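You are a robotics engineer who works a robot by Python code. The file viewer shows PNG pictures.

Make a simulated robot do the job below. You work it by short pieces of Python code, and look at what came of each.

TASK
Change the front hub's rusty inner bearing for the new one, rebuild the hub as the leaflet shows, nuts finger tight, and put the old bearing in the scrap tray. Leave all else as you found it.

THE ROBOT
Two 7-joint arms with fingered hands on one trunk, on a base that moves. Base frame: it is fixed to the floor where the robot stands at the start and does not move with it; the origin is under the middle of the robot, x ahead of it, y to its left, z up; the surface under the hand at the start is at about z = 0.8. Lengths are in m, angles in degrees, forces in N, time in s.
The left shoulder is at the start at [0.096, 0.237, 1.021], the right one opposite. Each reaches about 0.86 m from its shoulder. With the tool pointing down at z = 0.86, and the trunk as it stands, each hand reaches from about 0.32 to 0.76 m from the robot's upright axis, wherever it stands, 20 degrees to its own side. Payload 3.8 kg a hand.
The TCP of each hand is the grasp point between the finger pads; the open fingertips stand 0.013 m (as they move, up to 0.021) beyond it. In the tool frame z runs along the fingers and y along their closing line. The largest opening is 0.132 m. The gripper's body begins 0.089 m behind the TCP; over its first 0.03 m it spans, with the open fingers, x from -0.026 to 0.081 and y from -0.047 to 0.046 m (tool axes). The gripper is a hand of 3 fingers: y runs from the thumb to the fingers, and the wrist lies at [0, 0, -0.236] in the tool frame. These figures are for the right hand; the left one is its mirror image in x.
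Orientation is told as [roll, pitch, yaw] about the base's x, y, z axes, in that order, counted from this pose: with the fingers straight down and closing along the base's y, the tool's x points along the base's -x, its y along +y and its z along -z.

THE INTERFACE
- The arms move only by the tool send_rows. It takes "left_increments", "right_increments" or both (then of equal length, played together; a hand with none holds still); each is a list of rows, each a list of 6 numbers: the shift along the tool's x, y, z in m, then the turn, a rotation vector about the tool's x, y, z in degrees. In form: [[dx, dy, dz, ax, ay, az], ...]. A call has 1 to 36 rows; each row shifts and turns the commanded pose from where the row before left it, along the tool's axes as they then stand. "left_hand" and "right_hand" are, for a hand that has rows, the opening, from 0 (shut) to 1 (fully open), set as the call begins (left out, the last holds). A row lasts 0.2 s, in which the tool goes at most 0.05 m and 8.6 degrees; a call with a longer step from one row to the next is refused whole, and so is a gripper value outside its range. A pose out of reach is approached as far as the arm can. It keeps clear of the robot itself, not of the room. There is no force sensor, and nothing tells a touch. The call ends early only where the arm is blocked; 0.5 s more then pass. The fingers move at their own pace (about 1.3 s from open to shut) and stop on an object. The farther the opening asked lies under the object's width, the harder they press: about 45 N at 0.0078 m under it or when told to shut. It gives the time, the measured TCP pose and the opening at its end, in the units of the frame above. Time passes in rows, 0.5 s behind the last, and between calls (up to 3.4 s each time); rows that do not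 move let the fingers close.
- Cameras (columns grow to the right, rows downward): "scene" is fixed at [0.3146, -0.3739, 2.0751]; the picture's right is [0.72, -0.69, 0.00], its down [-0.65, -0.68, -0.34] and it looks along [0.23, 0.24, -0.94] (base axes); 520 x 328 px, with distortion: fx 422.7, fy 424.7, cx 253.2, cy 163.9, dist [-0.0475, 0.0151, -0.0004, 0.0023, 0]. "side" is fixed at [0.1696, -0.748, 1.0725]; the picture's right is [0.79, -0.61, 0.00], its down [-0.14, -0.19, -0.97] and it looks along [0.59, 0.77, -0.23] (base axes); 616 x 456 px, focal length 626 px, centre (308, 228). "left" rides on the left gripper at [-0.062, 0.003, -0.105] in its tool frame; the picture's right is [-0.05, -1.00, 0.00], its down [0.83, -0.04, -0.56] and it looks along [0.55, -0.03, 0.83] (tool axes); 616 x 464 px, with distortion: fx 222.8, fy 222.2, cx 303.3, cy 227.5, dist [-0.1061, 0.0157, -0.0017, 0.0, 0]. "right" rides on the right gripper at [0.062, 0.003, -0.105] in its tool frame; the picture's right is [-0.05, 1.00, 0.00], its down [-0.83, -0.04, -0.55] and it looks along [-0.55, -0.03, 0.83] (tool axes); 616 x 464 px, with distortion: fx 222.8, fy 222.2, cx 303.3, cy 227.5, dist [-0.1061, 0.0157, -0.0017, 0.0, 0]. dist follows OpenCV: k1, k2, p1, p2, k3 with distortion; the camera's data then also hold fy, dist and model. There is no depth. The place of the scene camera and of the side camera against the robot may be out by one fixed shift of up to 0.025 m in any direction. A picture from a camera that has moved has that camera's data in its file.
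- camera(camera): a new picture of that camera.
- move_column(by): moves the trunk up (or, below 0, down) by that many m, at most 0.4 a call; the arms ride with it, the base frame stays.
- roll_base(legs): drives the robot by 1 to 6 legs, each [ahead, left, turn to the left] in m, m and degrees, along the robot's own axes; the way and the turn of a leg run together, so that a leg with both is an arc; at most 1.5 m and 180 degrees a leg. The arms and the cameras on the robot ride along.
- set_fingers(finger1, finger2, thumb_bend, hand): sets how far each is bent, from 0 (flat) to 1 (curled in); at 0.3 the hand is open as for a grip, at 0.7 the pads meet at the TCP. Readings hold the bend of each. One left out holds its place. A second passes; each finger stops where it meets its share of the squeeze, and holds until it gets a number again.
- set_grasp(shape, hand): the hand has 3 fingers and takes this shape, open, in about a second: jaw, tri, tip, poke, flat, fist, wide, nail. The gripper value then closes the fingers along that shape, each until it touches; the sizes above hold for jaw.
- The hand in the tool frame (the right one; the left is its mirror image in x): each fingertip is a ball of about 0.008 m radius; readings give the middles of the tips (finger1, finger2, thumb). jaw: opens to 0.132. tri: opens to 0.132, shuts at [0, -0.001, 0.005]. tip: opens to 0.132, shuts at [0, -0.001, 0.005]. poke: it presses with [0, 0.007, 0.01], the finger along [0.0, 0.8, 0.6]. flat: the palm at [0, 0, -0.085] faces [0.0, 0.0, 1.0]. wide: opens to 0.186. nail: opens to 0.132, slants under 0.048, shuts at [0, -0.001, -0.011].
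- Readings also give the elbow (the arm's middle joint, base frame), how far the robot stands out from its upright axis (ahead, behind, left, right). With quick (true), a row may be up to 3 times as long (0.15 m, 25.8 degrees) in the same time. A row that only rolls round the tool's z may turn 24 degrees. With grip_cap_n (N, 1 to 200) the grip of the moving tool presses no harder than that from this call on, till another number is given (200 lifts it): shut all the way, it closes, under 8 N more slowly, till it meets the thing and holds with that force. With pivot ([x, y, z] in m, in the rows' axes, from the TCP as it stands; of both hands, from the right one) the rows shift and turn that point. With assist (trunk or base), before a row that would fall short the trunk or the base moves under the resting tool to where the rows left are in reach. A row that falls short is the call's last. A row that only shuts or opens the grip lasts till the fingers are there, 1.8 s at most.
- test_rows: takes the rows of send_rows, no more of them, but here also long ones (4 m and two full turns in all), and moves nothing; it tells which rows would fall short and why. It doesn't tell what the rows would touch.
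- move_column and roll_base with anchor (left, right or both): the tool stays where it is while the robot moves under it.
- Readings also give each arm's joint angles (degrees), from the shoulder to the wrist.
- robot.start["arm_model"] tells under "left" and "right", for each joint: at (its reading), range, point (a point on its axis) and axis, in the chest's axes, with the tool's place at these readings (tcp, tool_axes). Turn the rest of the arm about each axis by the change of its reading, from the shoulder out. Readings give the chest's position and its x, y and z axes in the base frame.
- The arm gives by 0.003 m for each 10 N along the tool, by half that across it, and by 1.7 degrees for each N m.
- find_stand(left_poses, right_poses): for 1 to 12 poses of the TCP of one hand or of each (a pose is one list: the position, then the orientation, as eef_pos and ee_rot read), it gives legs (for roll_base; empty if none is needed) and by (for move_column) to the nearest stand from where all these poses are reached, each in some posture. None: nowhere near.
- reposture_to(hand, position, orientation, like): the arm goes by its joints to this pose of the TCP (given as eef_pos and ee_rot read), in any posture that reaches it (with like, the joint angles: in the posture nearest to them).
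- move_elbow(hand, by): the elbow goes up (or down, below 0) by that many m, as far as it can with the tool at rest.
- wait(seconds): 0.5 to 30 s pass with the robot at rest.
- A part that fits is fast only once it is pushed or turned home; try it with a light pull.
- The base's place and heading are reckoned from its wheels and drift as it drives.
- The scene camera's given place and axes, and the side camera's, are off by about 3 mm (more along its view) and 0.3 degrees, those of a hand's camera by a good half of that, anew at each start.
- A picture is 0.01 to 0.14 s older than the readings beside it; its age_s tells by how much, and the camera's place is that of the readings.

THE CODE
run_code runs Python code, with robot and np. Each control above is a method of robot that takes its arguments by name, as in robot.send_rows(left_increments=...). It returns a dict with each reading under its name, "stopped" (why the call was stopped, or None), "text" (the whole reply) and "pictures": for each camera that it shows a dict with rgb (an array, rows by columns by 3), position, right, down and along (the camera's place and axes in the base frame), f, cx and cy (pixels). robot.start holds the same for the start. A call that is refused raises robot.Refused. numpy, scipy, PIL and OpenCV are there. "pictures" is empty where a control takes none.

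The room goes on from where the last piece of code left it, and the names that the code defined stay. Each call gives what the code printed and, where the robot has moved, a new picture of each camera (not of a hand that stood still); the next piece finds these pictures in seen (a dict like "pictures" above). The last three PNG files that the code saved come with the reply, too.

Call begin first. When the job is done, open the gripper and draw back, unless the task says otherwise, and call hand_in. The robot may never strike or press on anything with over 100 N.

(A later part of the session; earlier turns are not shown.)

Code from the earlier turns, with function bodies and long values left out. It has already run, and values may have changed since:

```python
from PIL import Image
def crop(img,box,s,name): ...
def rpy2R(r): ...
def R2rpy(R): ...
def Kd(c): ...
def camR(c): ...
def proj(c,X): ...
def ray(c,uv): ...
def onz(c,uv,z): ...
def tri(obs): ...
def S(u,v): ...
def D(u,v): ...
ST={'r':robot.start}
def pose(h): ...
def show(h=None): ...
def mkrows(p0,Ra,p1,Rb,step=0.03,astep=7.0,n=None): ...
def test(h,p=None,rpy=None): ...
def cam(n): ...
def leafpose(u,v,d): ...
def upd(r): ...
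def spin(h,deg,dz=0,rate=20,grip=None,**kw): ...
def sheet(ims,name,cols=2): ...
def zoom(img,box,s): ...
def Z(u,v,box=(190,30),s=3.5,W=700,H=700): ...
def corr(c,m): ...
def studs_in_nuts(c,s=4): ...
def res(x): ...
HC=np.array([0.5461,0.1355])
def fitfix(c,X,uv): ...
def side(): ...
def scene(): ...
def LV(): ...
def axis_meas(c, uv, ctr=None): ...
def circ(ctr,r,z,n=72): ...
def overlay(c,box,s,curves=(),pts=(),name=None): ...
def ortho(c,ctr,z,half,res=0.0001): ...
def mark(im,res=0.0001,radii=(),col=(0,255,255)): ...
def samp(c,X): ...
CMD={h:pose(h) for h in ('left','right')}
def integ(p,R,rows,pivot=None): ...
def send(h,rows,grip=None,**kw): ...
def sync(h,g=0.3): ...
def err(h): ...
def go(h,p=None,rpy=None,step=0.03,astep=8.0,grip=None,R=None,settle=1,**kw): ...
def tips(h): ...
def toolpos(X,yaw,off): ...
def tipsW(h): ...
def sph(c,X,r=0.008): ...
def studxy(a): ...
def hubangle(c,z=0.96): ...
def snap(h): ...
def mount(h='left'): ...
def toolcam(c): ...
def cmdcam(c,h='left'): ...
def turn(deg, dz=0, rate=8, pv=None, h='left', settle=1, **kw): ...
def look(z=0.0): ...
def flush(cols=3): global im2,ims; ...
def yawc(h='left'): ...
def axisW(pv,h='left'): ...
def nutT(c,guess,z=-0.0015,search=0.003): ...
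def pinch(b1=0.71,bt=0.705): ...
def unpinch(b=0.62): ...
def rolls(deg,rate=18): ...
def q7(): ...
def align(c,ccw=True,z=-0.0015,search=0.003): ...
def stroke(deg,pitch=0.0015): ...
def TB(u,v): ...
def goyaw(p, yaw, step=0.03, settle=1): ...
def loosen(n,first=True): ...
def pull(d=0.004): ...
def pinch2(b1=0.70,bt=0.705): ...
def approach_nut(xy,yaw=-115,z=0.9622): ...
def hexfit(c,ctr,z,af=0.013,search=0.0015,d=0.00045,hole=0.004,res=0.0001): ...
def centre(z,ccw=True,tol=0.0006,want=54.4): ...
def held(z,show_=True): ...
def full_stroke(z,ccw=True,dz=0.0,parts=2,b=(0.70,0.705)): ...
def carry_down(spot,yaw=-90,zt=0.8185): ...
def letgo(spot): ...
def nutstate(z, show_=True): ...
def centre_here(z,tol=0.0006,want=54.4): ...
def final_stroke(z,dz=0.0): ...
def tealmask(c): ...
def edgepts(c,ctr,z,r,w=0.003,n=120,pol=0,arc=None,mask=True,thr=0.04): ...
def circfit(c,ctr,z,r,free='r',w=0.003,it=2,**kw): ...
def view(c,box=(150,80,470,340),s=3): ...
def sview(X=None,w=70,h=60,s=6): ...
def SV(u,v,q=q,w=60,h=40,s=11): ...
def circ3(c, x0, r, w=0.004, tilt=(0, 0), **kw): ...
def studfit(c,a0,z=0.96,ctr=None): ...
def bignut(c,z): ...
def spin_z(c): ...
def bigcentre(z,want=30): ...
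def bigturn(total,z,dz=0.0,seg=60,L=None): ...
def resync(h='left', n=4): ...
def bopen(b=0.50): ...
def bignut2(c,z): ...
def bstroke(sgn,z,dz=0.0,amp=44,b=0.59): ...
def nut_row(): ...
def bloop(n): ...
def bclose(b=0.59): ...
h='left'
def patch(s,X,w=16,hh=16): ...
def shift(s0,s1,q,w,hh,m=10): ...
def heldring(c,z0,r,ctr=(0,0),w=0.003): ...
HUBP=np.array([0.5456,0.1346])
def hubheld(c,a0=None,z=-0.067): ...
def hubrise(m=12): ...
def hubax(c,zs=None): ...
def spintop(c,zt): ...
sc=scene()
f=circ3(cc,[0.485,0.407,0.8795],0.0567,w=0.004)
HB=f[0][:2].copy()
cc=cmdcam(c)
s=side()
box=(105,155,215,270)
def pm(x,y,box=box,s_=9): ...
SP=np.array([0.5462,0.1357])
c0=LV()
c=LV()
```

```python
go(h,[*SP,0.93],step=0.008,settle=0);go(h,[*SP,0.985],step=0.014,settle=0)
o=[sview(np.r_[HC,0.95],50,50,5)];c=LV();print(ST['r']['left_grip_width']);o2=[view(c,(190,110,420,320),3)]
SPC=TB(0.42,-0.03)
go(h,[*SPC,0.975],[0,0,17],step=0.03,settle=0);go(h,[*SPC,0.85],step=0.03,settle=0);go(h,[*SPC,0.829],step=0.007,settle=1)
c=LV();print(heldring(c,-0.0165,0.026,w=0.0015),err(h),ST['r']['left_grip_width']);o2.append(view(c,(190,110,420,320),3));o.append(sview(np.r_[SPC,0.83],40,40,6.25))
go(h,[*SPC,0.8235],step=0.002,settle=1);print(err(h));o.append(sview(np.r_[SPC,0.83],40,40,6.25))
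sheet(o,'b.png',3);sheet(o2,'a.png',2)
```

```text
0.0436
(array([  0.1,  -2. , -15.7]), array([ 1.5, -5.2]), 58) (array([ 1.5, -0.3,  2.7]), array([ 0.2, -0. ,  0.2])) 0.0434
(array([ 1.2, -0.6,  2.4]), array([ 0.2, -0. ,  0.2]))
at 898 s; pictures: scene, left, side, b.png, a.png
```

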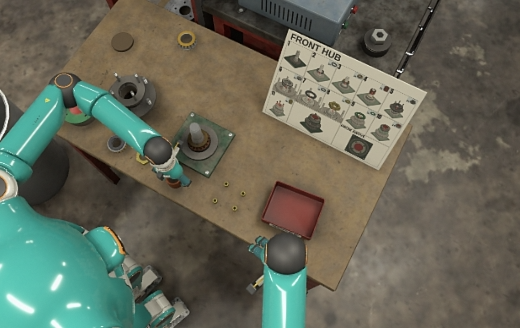

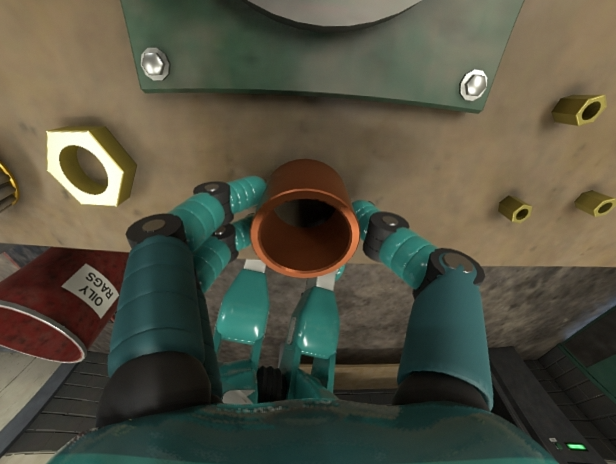

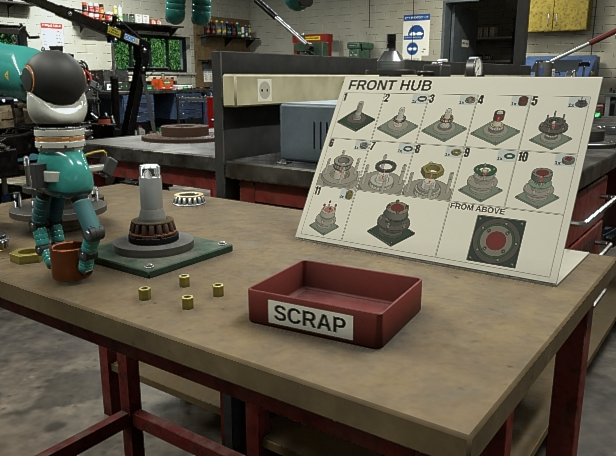

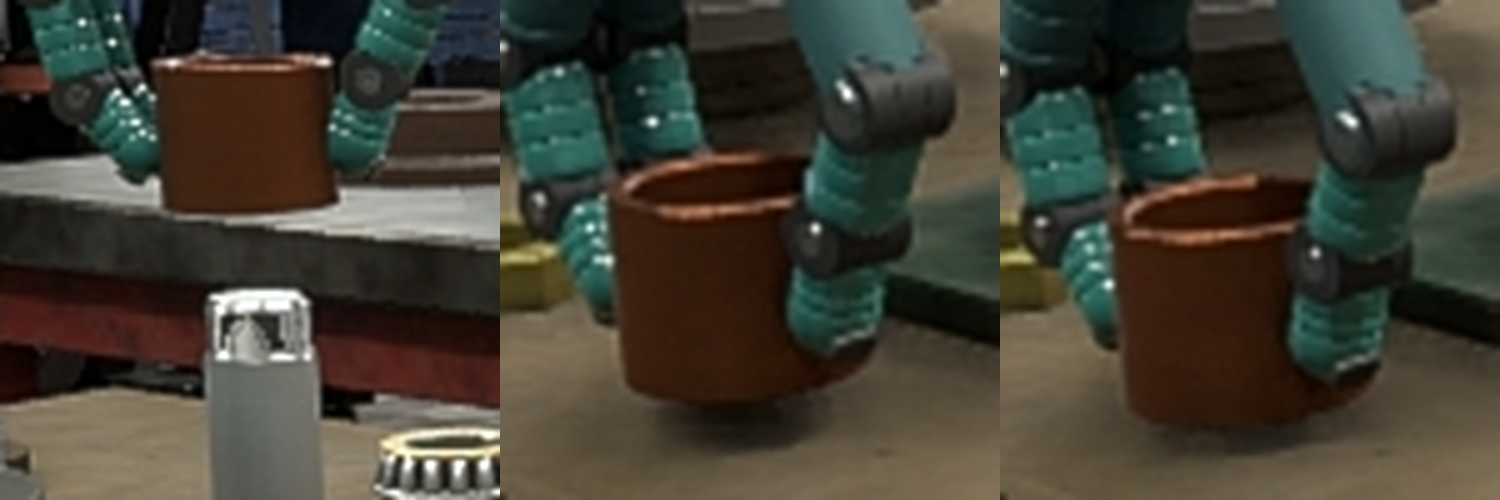

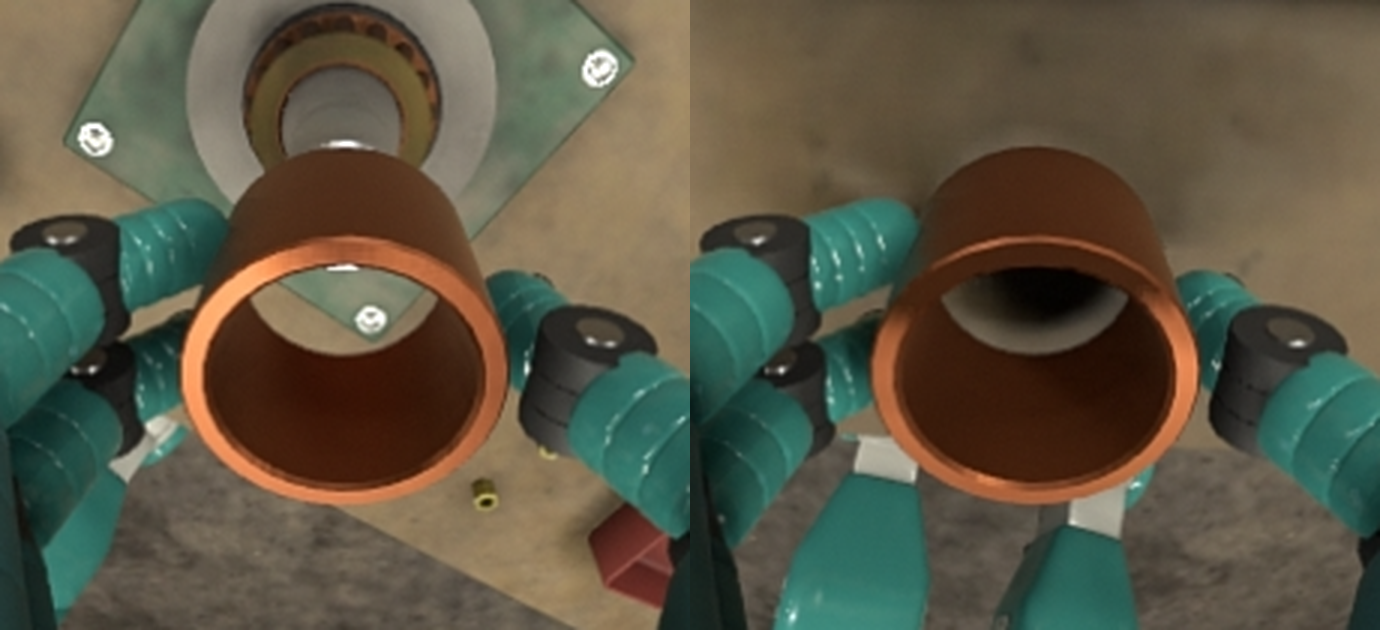

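```python
go(h,[*SPC,0.8208],step=0.002,settle=1);print(err(h));o=[sview(np.r_[SPC,0.83],40,40,6.25)]
send(h,[[0]*6]*3,grip=0.56);o.append(sview(np.r_[SPC,0.83],40,40,6.25));c=LV();print(heldring(c,-0.018,0.026,w=0.0015),err(h))
go(h,[*SPC,0.87],step=0.012,settle=0);go(h,[*SPC,0.975],step=0.035,settle=0,grip=0.8)
go(h,[*SP,0.975],[0,0,51],step=0.035,settle=0);go(h,[*SP,0.90],step=0.025,settle=0);resync()
go(h,[*SP,0.872],step=0.012,settle=2);c=LV();cc=cmdcam(c);show(h)
print('spindle',circfit(cc,SP,0.9355,0.0135,free='r',w=0.0012),'brg',circfit(cc,SP,0.8525,0.0313,free='r',w=0.0015),'flange',circfit(cc,SP,0.817,0.061,free='r',w=0.002))
o.append(sview(np.r_[HC,0.88],70,70,3.57));sheet(o,'b.png',3);Image.fromarray(view(c,(170,90,440,380),3.5)).save('a.png')
```

```text
(array([ 0.4, -1.1,  1.3]), array([ 0.2, -0. ,  0.2]))
(array([  3.3,   0.5, -16.6]), array([-0.2, -0.4]), 139) (array([ 0.4, -1.1,  1.3]), array([ 0.2, -0. ,  0.2]))
resync [ 1.  -0.5 -1.1] [ 0.19 -0.09  0.45] [0.7 0.5 0.4]
left [0.5456, 0.1362, 0.8735] [0.1, -0.3, 51.5] w 0.1045 jaw bend [0.38, 0.38, 0.39] q [90.9, 47.2, -69.7, 83.8, -95.2, 87.5, 17.0] elb [0.3518, 0.3631, 1.1234]
spindle (array([0.5459, 0.1366, 0.9355, 0.0135]), 53) brg (array([0.5458, 0.1344, 0.8525, 0.0321]), 82) flange (array([0.545 , 0.1328, 0.817 , 0.0628]), 91)
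at 910 s; pictures: scene, left, side, b.png, a.png
```

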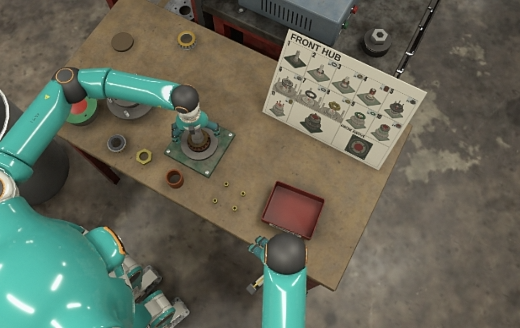

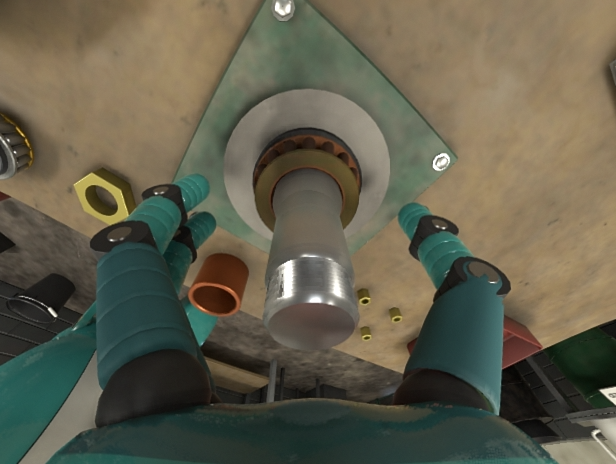

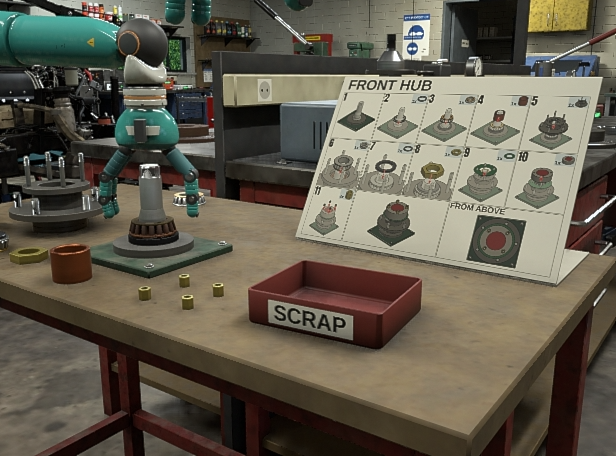

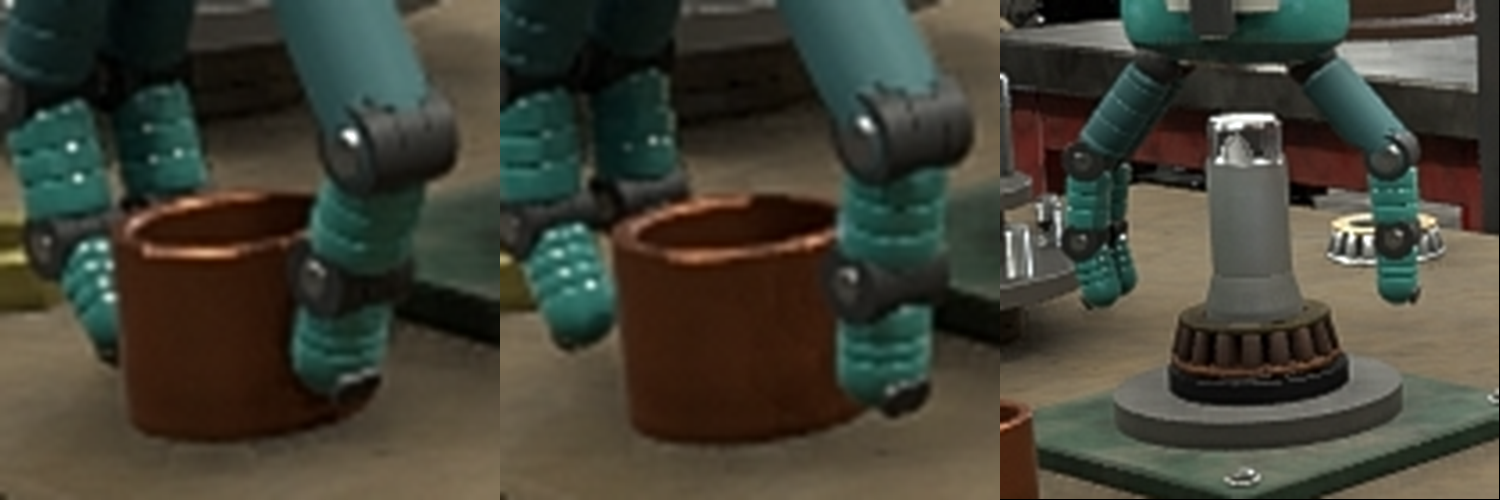

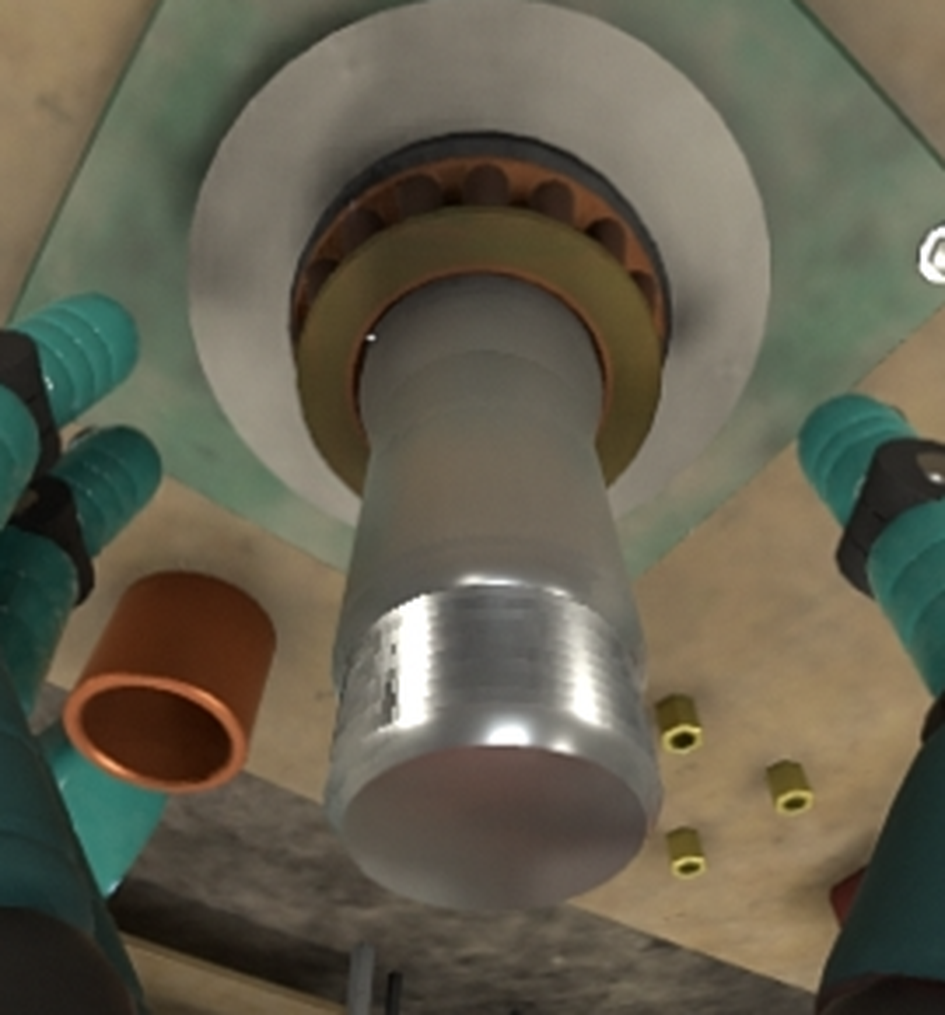

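```python
o=[]
send(h,[[0]*6]*2,grip=0.68)
for z in (0.858,0.854):
    go(h,[*SP,z],step=0.005,settle=1);print(err(h));o.append(sview(np.r_[HC,0.888],50,50,8))
sheet(o,'b.png',2);c=LV();Image.fromarray(view(c,(150,90,460,440),3)).save('a.png')
```

```text
(array([-0.5,  1.2,  0.5]), array([ 0. ,  0.2, -0. ]))
(array([ 0.8, -1.6,  1.8]), array([-0. ,  0.1, -0. ]))
at 913 s; pictures: scene, left, side, b.png, a.png
```

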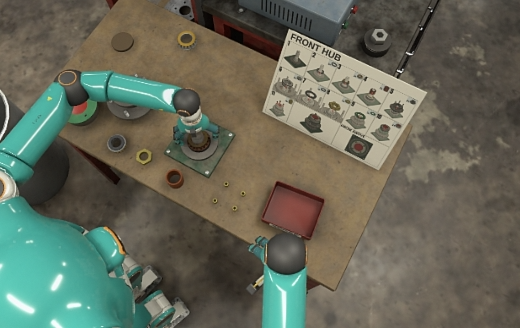

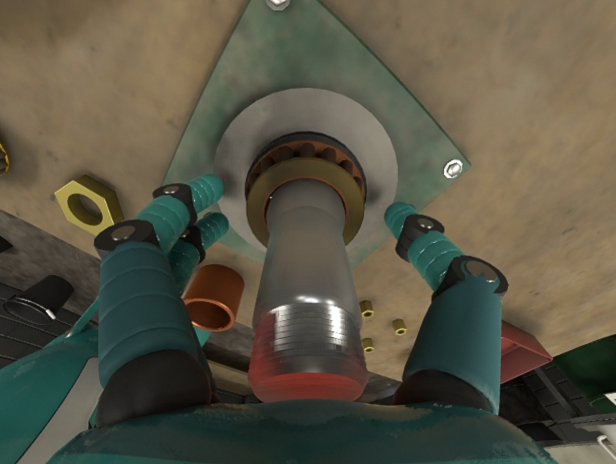

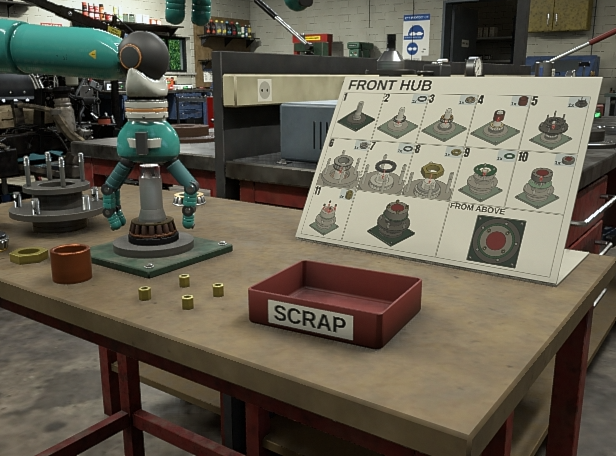

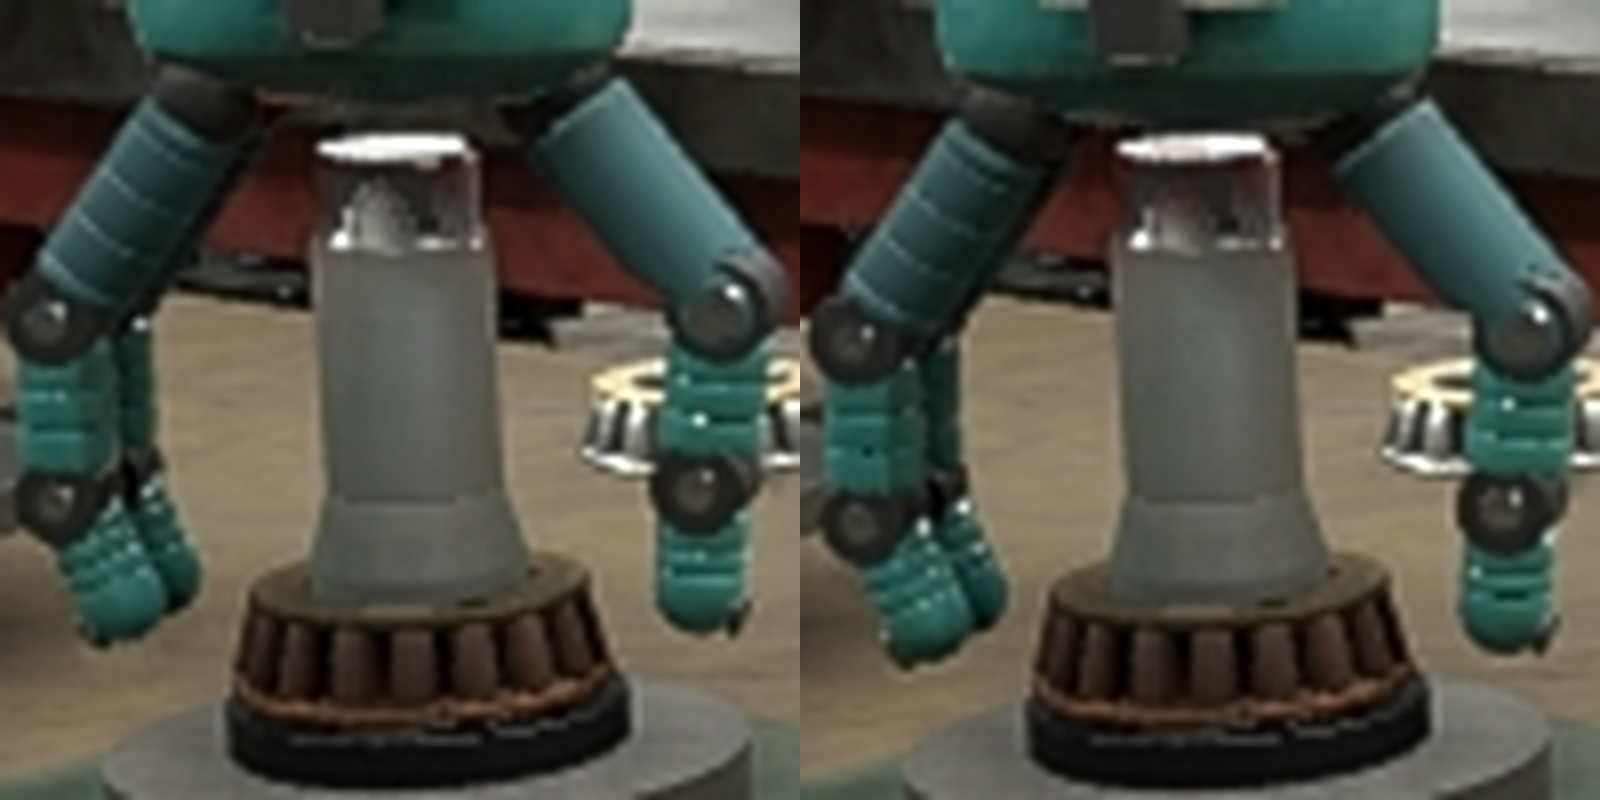

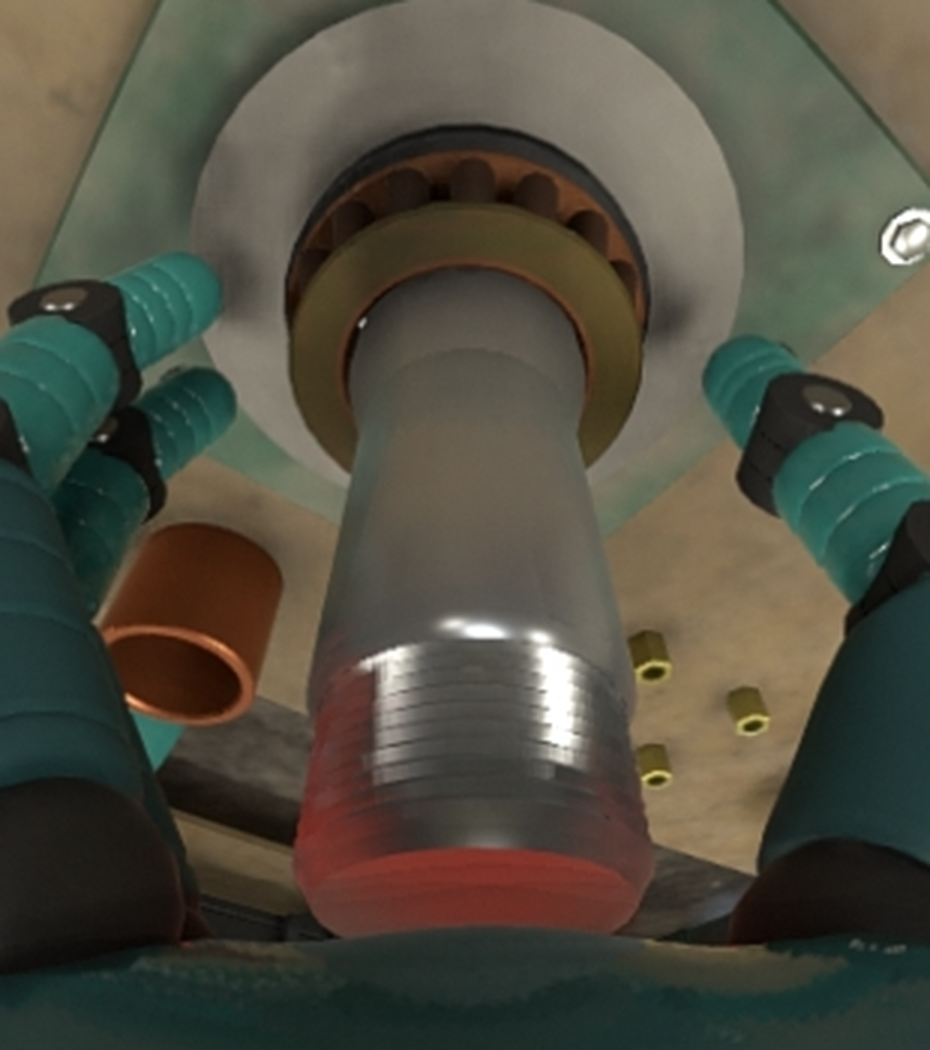

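```python
go(h,[*SP,0.851],step=0.003,settle=1);print(err(h))
send(h,[[0]*6]*4,grip=0.38,grip_cap_n=18);print(tips(h).tolist(),ST['r']['left_grip_width'],err(h))
c0=LV();print(heldring(c0,-0.0015,0.0315,w=0.002));o=[sview(np.r_[HC,0.855],45,30,8)]
for z in (0.855,0.860):
    go(h,[*SP,z],step=0.002,settle=1);c=LV();print(heldring(c,-0.0015,0.0315,w=0.002),err(h),ST['r']['left_grip_width']);o.append(sview(np.r_[HC,0.855],45,30,8))
sheet(o,'b.png',2);Image.fromarray(view(c,(190,110,420,320),4)).save('a.png')
```

```text
(array([-1.2, -0.5,  0.9]), array([-0. , -0. , -0.1]))
[[-0.0121, 0.0353, 0.0052], [0.0113, 0.0353, 0.0045], [0.0007, -0.0397, 0.0051]] 0.0588 (array([-1.4, -0.4,  0.9]), array([ 0.,  0., -0.]))
(array([-0.4, -0.9, -3.4]), array([-0.7,  0. ]), 72)
(array([-0.2, -0.8, -3.2]), array([-0.7,  0.4]), 72) (array([-0.5, -0.7,  0.2]), array([-0.1,  0. , -0.1])) 0.0588
(array([-0.3, -0.6, -3.1]), array([-0.2,  0.1]), 71) (array([-1.1,  1. , -0.2]), array([-0.1,  0. , -0.1])) 0.0585
at 918 s; pictures: scene, left, side, b.png, a.png
```

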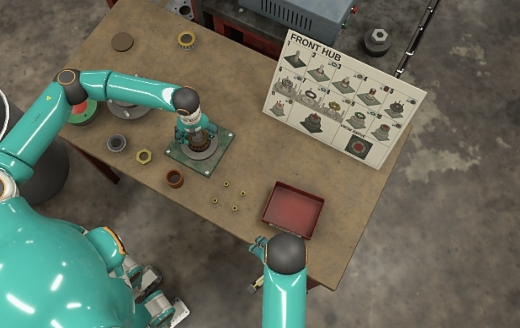

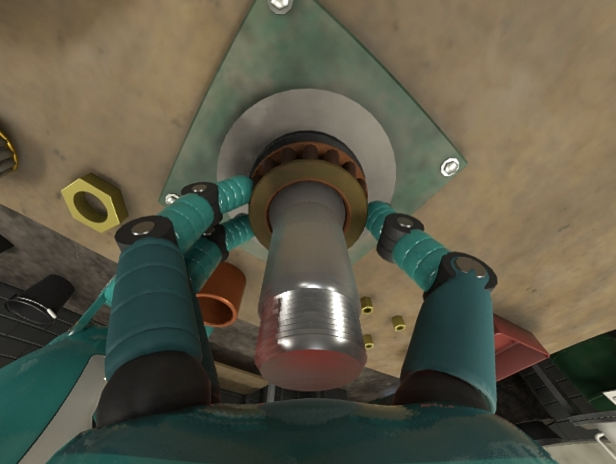

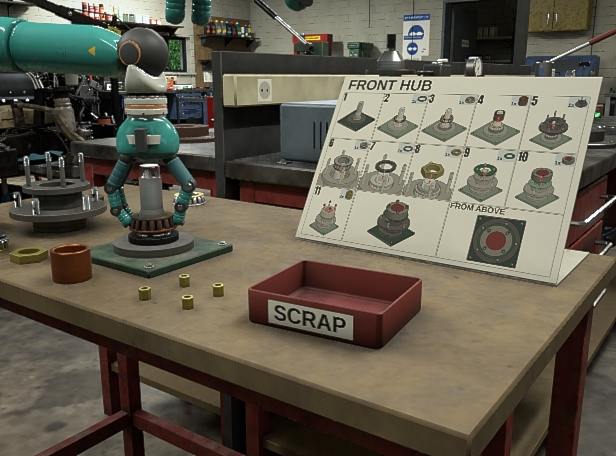

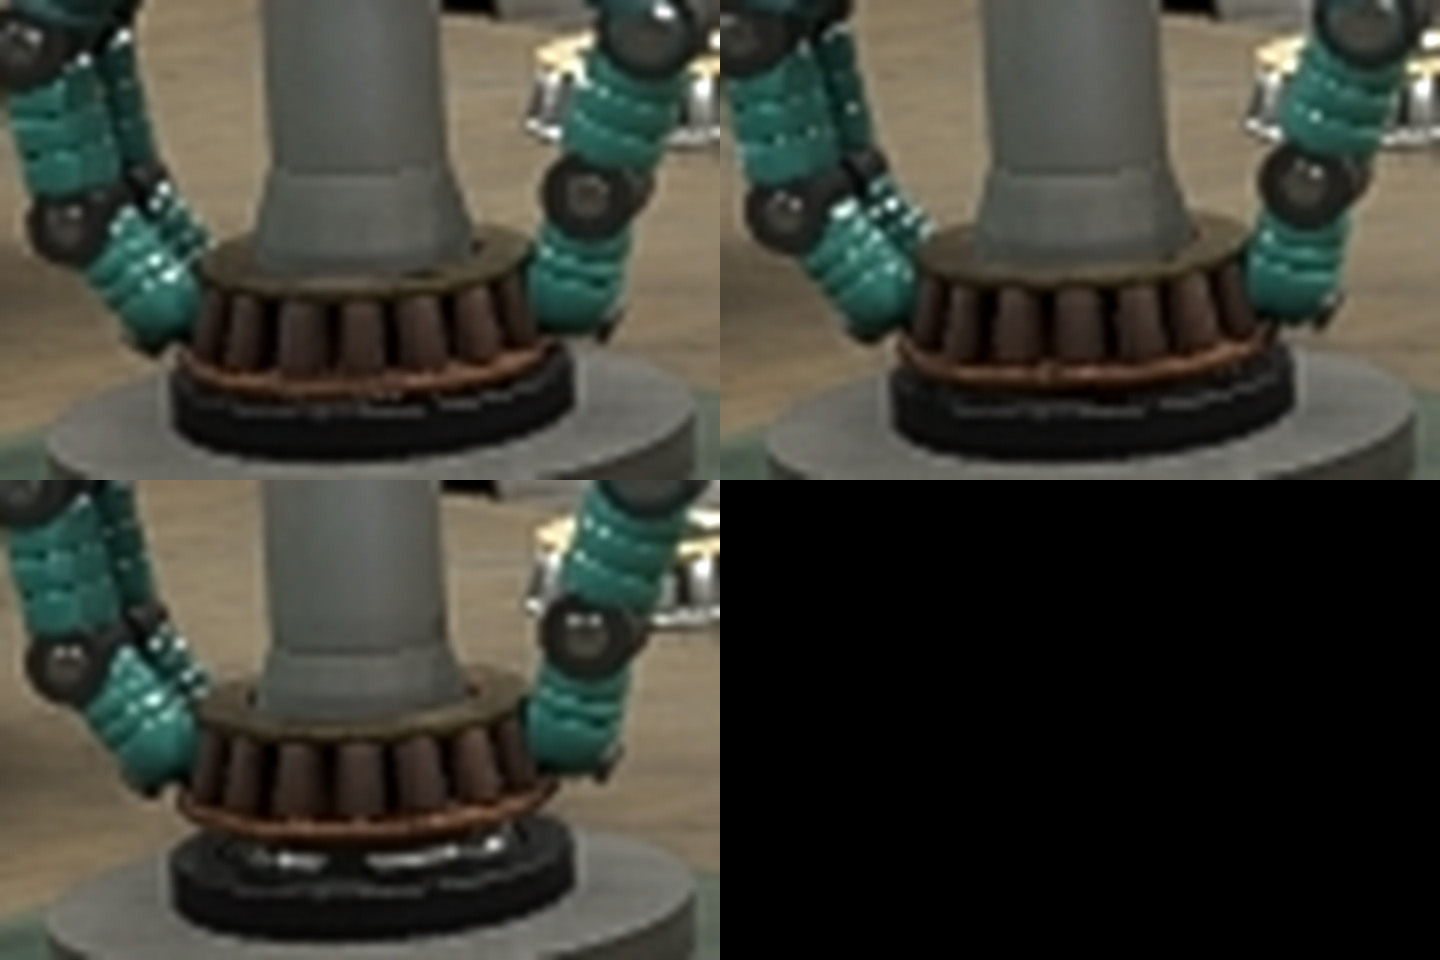

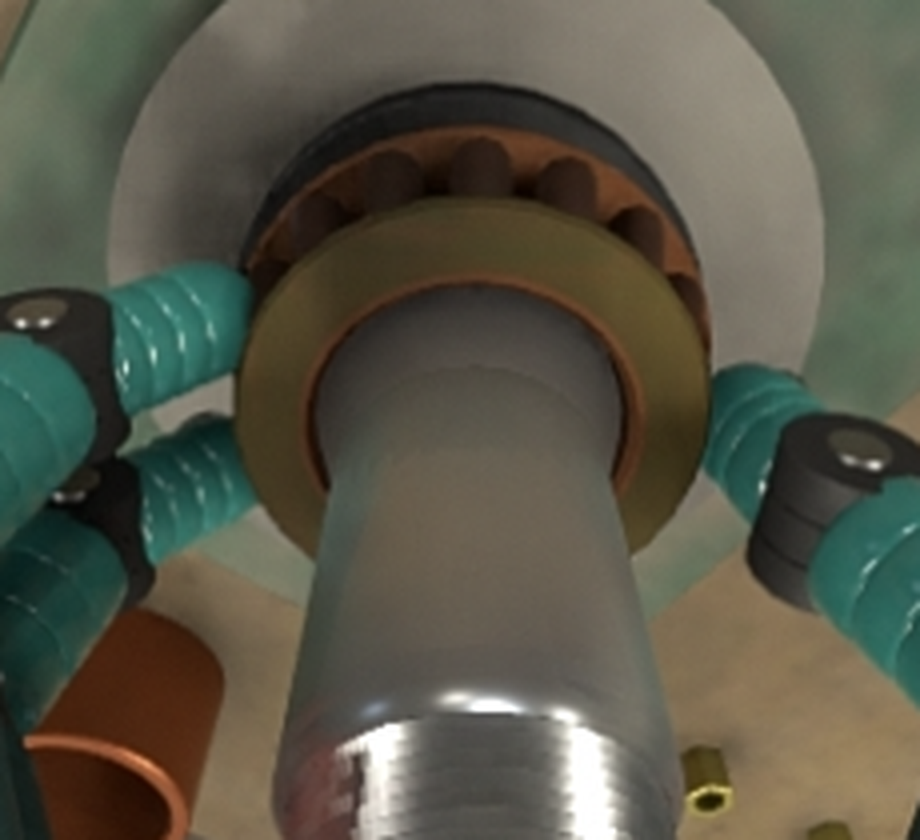

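```python
OLD=np.array([0.588,-0.032])
r=test(h,[*OLD,0.83],[0,0,17])
go(h,[*SP,0.885],step=0.006,settle=0);go(h,[*SP,0.945],step=0.014,settle=0)
c=LV();print(heldring(c,-0.003,0.0315,w=0.002),err(h),ST['r']['left_grip_width'])
Image.fromarray(sview(np.r_[HC,0.885],70,70,6)).save('b.png')
```

```text
every row is in reach
left fingertips at the last pose, as now bent (base frame): [[0.59, 0.005, 0.826], [0.567, -0.003, 0.826], [0.6, -0.071, 0.827]]
(array([-0.8, -1. , -3. ]), array([-0.3, -0.1]), 107) (array([-1.1,  0. ,  1.6]), array([0. , 0.2, 0.1])) 0.0582
at 920 s; pictures: scene, left, side, b.png
```

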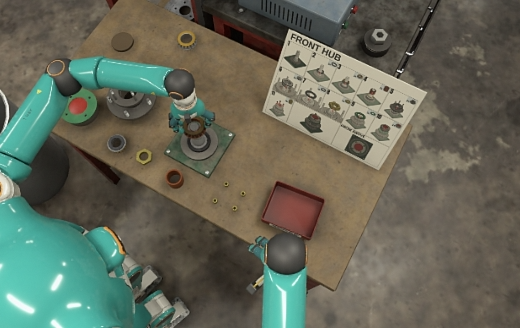

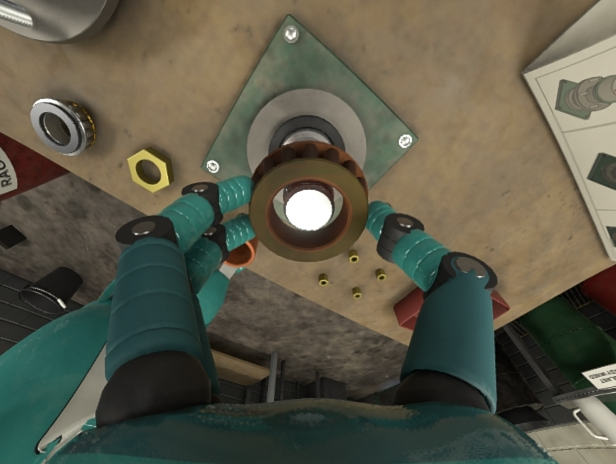

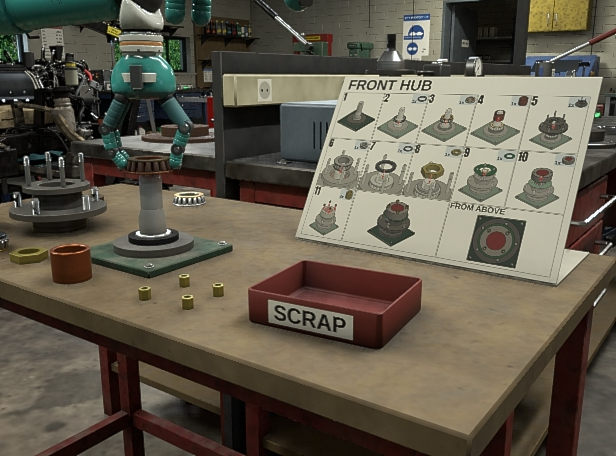

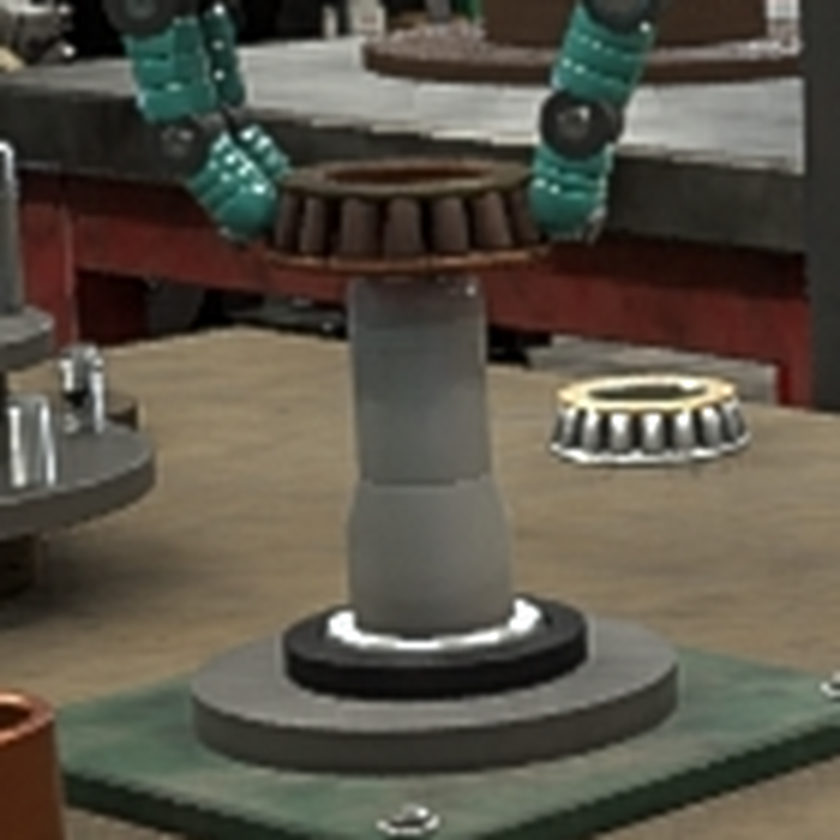

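```python
OLD=np.array([0.595,-0.033])
go(h,[*SP,0.975],step=0.012,settle=0)
go(h,[*OLD,0.965],[0,0,17],step=0.03,settle=0);go(h,[*OLD,0.85],step=0.03,settle=0);go(h,[*OLD,0.826],step=0.007,settle=1)
c=LV();print(heldring(c,-0.003,0.0315,w=0.002),err(h),ST['r']['left_grip_width'],ST['fail']);o=[sview(np.r_[OLD,0.82],45,30,8)]
go(h,[*OLD,0.8225],step=0.002,settle=1);print(err(h));o.append(sview(np.r_[OLD,0.82],45,30,8))
go(h,[*OLD,0.820],step=0.002,settle=1);print(err(h));o.append(sview(np.r_[OLD,0.82],45,30,8))
sheet(o,'b.png',2);show(h)
```

```text
(array([-1.2, -1.3, -2.5]), array([-0.2, -0.2]), 108) (array([-0.6, -0.5,  1.1]), array([ 0. ,  0.2, -0.2])) 0.0578 False
(array([-0.4,  0.5,  1.1]), array([ 0.1,  0.1, -0.2]))
(array([ 0.8, -0.3,  1.5]), array([ 0.1,  0.1, -0.2]))
left [0.5958, -0.0333, 0.8215] [0.1, 0.1, 16.8] w 0.0578 jaw bend [0.54, 0.54, 0.51] q [98.9, 9.8, -74.1, 34.4, -96.0, 82.1, -28.6] elb [0.3632, 0.151, 1.1031]
at 927 s; pictures: scene, left, side, b.png
```

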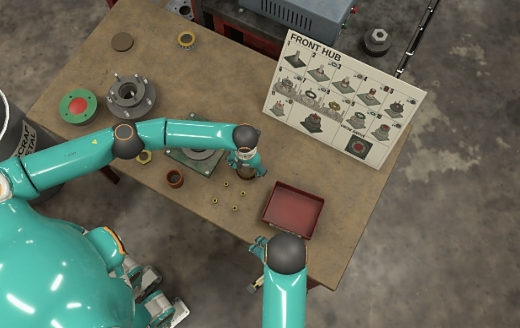

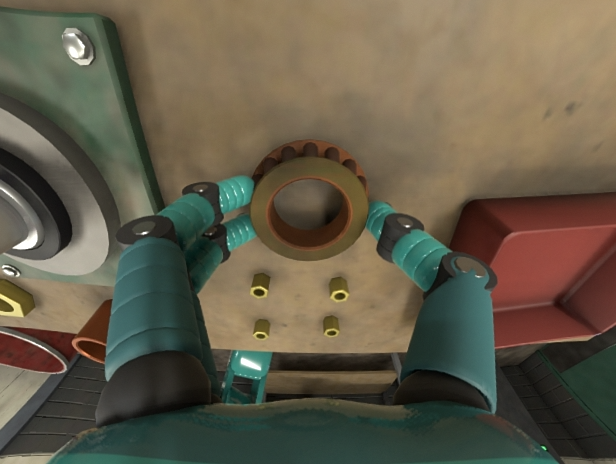

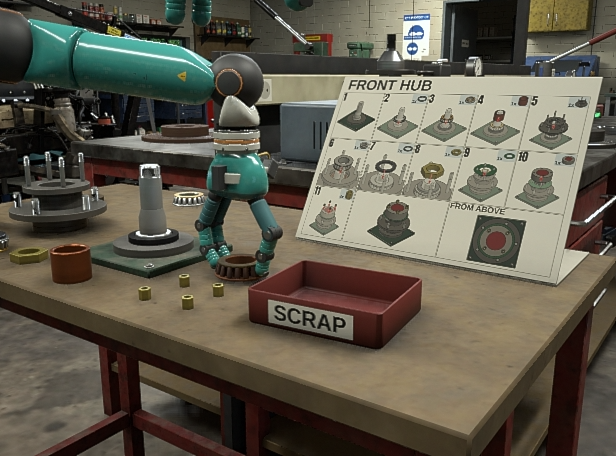

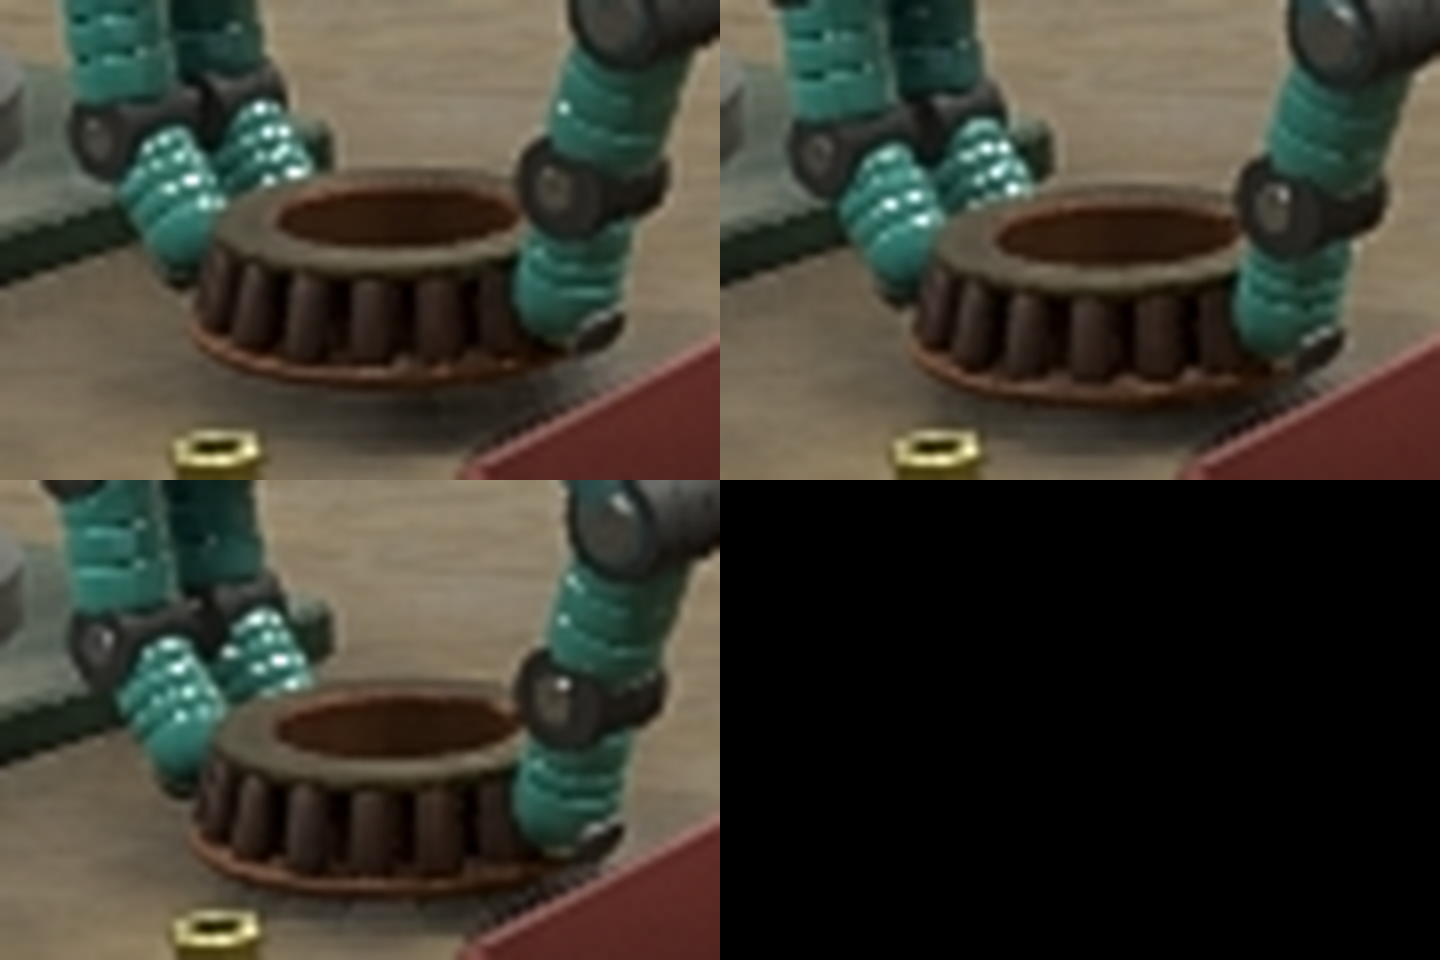

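```python
go(h,[*OLD,0.8188],step=0.002,settle=1);print(err(h))
send(h,[[0]*6]*3,grip=0.68);c=LV();print(heldring(c,-0.003,0.0315,w=0.002),err(h))
go(h,[*OLD,0.86],step=0.012,settle=0);go(h,[*OLD,1.0],step=0.035,settle=0)
go(h,[0.60,0.30,1.0],step=0.045,settle=0);go(h,[0.63,0.39,0.97],[0,0,25],step=0.045,settle=2)
c=LV();cc=cmdcam(c);f=circ3(cc,[0.777,0.47,0.8225],0.0315,w=0.008);print(f, circfit(cc,f[0],0.8225,0.0315,w=0.003))
print(ST['r']['text'])
Image.fromarray(mark(ortho(cc,[0.777,0.47],0.8225,0.06,0.0002),0.0002,(0.0315,))).save('a.png')
for pit in (0,-15,-25): test(h,[0.777,0.47,0.82],[0,pit,20])
```

```text
(array([0. , 0.1, 1.8]), array([ 0.1,  0.1, -0.2]))
(array([-1. , -1.9, -1.3]), array([ 0.6, -0.2]), 123) (array([ 0.1, -0.4, -0.2]), array([ 0.1,  0.1, -0.2]))
Traceback (most recent call last):
  File "code110", line 5, in <module>
    c=LV();cc=cmdcam(c);f=circ3(cc,[0.777,0.47,0.8225],0.0315,w=0.008);print(f, circfit(cc,f[0],0.8225,0.0315,w=0.003))
                          ~~~~~^^^^^^^^^^^^^^^^^^^^^^^^^^^^^^^^^^^^^^^
  File "code63", line 16, in circ3
    v=ray(c,uv[np.arange(len(a)),k][ok].astype(float))
  File "code2", line 25, in ray
    p=cv2.undistortPointsIter(np.array(uv,float).reshape(-1,1,2),K,d,None,None,(3,100,1e-9)).reshape(-1,2)
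      ~~~~~~~~~~~~~~~~~~~~~~~^^^^^^^^^^^^^^^^^^^^^^^^^^^^^^^^^^^^^^^^^^^^^^^^^^^^^^^^^^^^^^^
cv2.error: OpenCV(4.12.0) /io/opencv/modules/calib3d/src/undistort.dispatch.cpp:347: error: (-215:Assertion failed) CV_IS_MAT(_src) && CV_IS_MAT(_dst) && (_src->rows == 1 || _src->cols == 1) && (_dst->rows == 1 || _dst->cols == 1) && _src->cols + _src->rows - 1 == _dst->rows + _dst->cols - 1 && (CV_MAT_TYPE(_src->type) == CV_32FC2 || CV_MAT_TYPE(_src->type) == CV_64FC2) && (CV_MAT_TYPE(_dst->type) == CV_32FC2 || CV_MAT_TYPE(_dst->type) == CV_64FC2) in function 'cvUndistortPointsInternal'
at 935 s; pictures: scene, left, side
```

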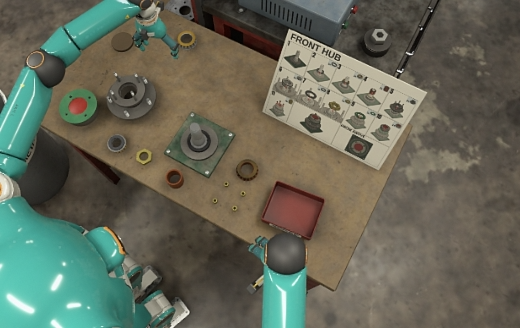

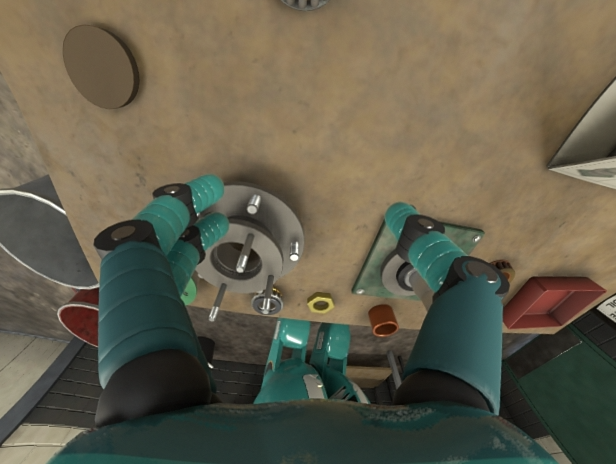

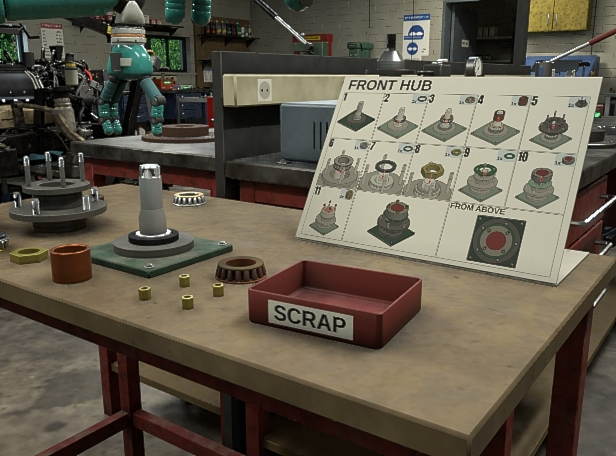

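```python
sc=scene();s=side()
print(onz(sc,np.array([186.4,38.6]),0.8225),tri([(sc,np.array([186.4,38.6])),(s,np.array([188.8,194.3]))]))
print(ST['r']['text'])
for pit in (0,-15,-25,-35): print(pit);test(h,[0.777,0.47,0.82],[0,pit,20])
print(robot.find_stand(left_poses=[[0.777,0.47,0.82,0,0,20]])['text'])
```

```text
[0.774  0.4627 0.8225] (array([0.7748, 0.4657, 0.8184]), [array([-0.2,  0.1]), array([ 0.4, -0. ])])
time_s: 935.0
left_eef_pos: [0.628, 0.3896, 0.9709]
left_ee_rot: [0.0, 0.1, 24.7]
left_grip_width: 0.0866
left_shape: jaw
left_bend: [0.43, 0.43, 0.44]
left_fingertips: [[-0.0118, 0.0526, 0.0056], [0.0114, 0.0529, 0.0048], [-0.0001, -0.0544, 0.0041]]
left_joint angles: [97.5, 58.2, -67.4, 45.0, -90.0, 95.3, -56.8]
left_elbow: [0.3341, 0.405, 1.1812]
right_eef_pos: [0.4185, -0.3298, 1.1184]
right_ee_rot: [0.0, 0.0, 0.0]
right_grip_width: 0.1315
right_shape: jaw
right_bend: [0.3, 0.3, 0.3]
right_fingertips: [[0.0124, 0.0742, 0.0055], [-0.0122, 0.0745, 0.0052], [0.0001, -0.0751, 0.0037]]
right_joint angles: [112.0, 91.4, -68.5, 106.1, 113.3, -104.7, -46.1]
right_elbow: [0.1957, -0.5083, 1.2681]
left joints allow a turn about the tool's z of: [110.0, -230.0]
trunk travel left (down, up): [-0.445, 0.037]
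robot x, y, heading: [-0.001, -0.001, 0.1]
stands out: [0.712, 0.28, 0.466, 0.58]
chest position: [0.0129, 0.0007, 1.1503]
chest axes: [[0.959, 0.0, -0.2833], [0.0, 1.0, 0.0001], [0.2833, -0.0001, 0.959]]
0
left hand would fall short: row 2, 3, 4, 5, 6 (row 2: the arm is stretched; short by 0.037 m and 1.0 degrees; no clear posture reaches the last pose from here; it does with the base 0.2 m ahead and 0.0 to the left and the trunk moved by -0.15; with assist the robot looks for a place from which the rows are in reach)
left fingertips at the last pose, as now bent (base frame): [[0.773, 0.523, 0.815], [0.75, 0.516, 0.815], [0.798, 0.419, 0.816]]
-15
left hand would fall short: row 2, 3, 4, 5, 6 (row 2: the arm is stretched; short by 0.011 m and 0.0 degrees; no clear posture reaches the last pose from here; it does with the base 0.1 m ahead and 0.0 to the left and the trunk moved by -0.15; with assist the robot looks for a place from which the rows are in reach)
left fingertips at the last pose, as now bent (base frame): [[0.774, 0.523, 0.818], [0.752, 0.516, 0.812], [0.799, 0.42, 0.816]]
-25
left hand would fall short: row 3, 4, 5, 6 (row 3: the arm is stretched; short by 0.011 m and 1.0 degrees; the last pose is in reach with the trunk moved by -0.15 m; with assist the robot looks for a place from which the rows are in reach)
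left fingertips at the last pose, as now bent (base frame): [[0.774, 0.523, 0.82], [0.753, 0.517, 0.81], [0.8, 0.42, 0.816]]
-35
left hand would fall short: row 5, 6 (row 5: the arm is stretched; short by 0.004 m and 1.0 degrees; the last pose is in reach with the trunk moved by -0.05 m; with assist the robot looks for a place from which the rows are in reach)
left fingertips at the last pose, as now bent (base frame): [[0.774, 0.523, 0.822], [0.755, 0.517, 0.809], [0.801, 0.42, 0.816]]
legs: [[0.225, 0.075, 0.0]]
by: -0.1
at 935 s; pictures: scene, side
```

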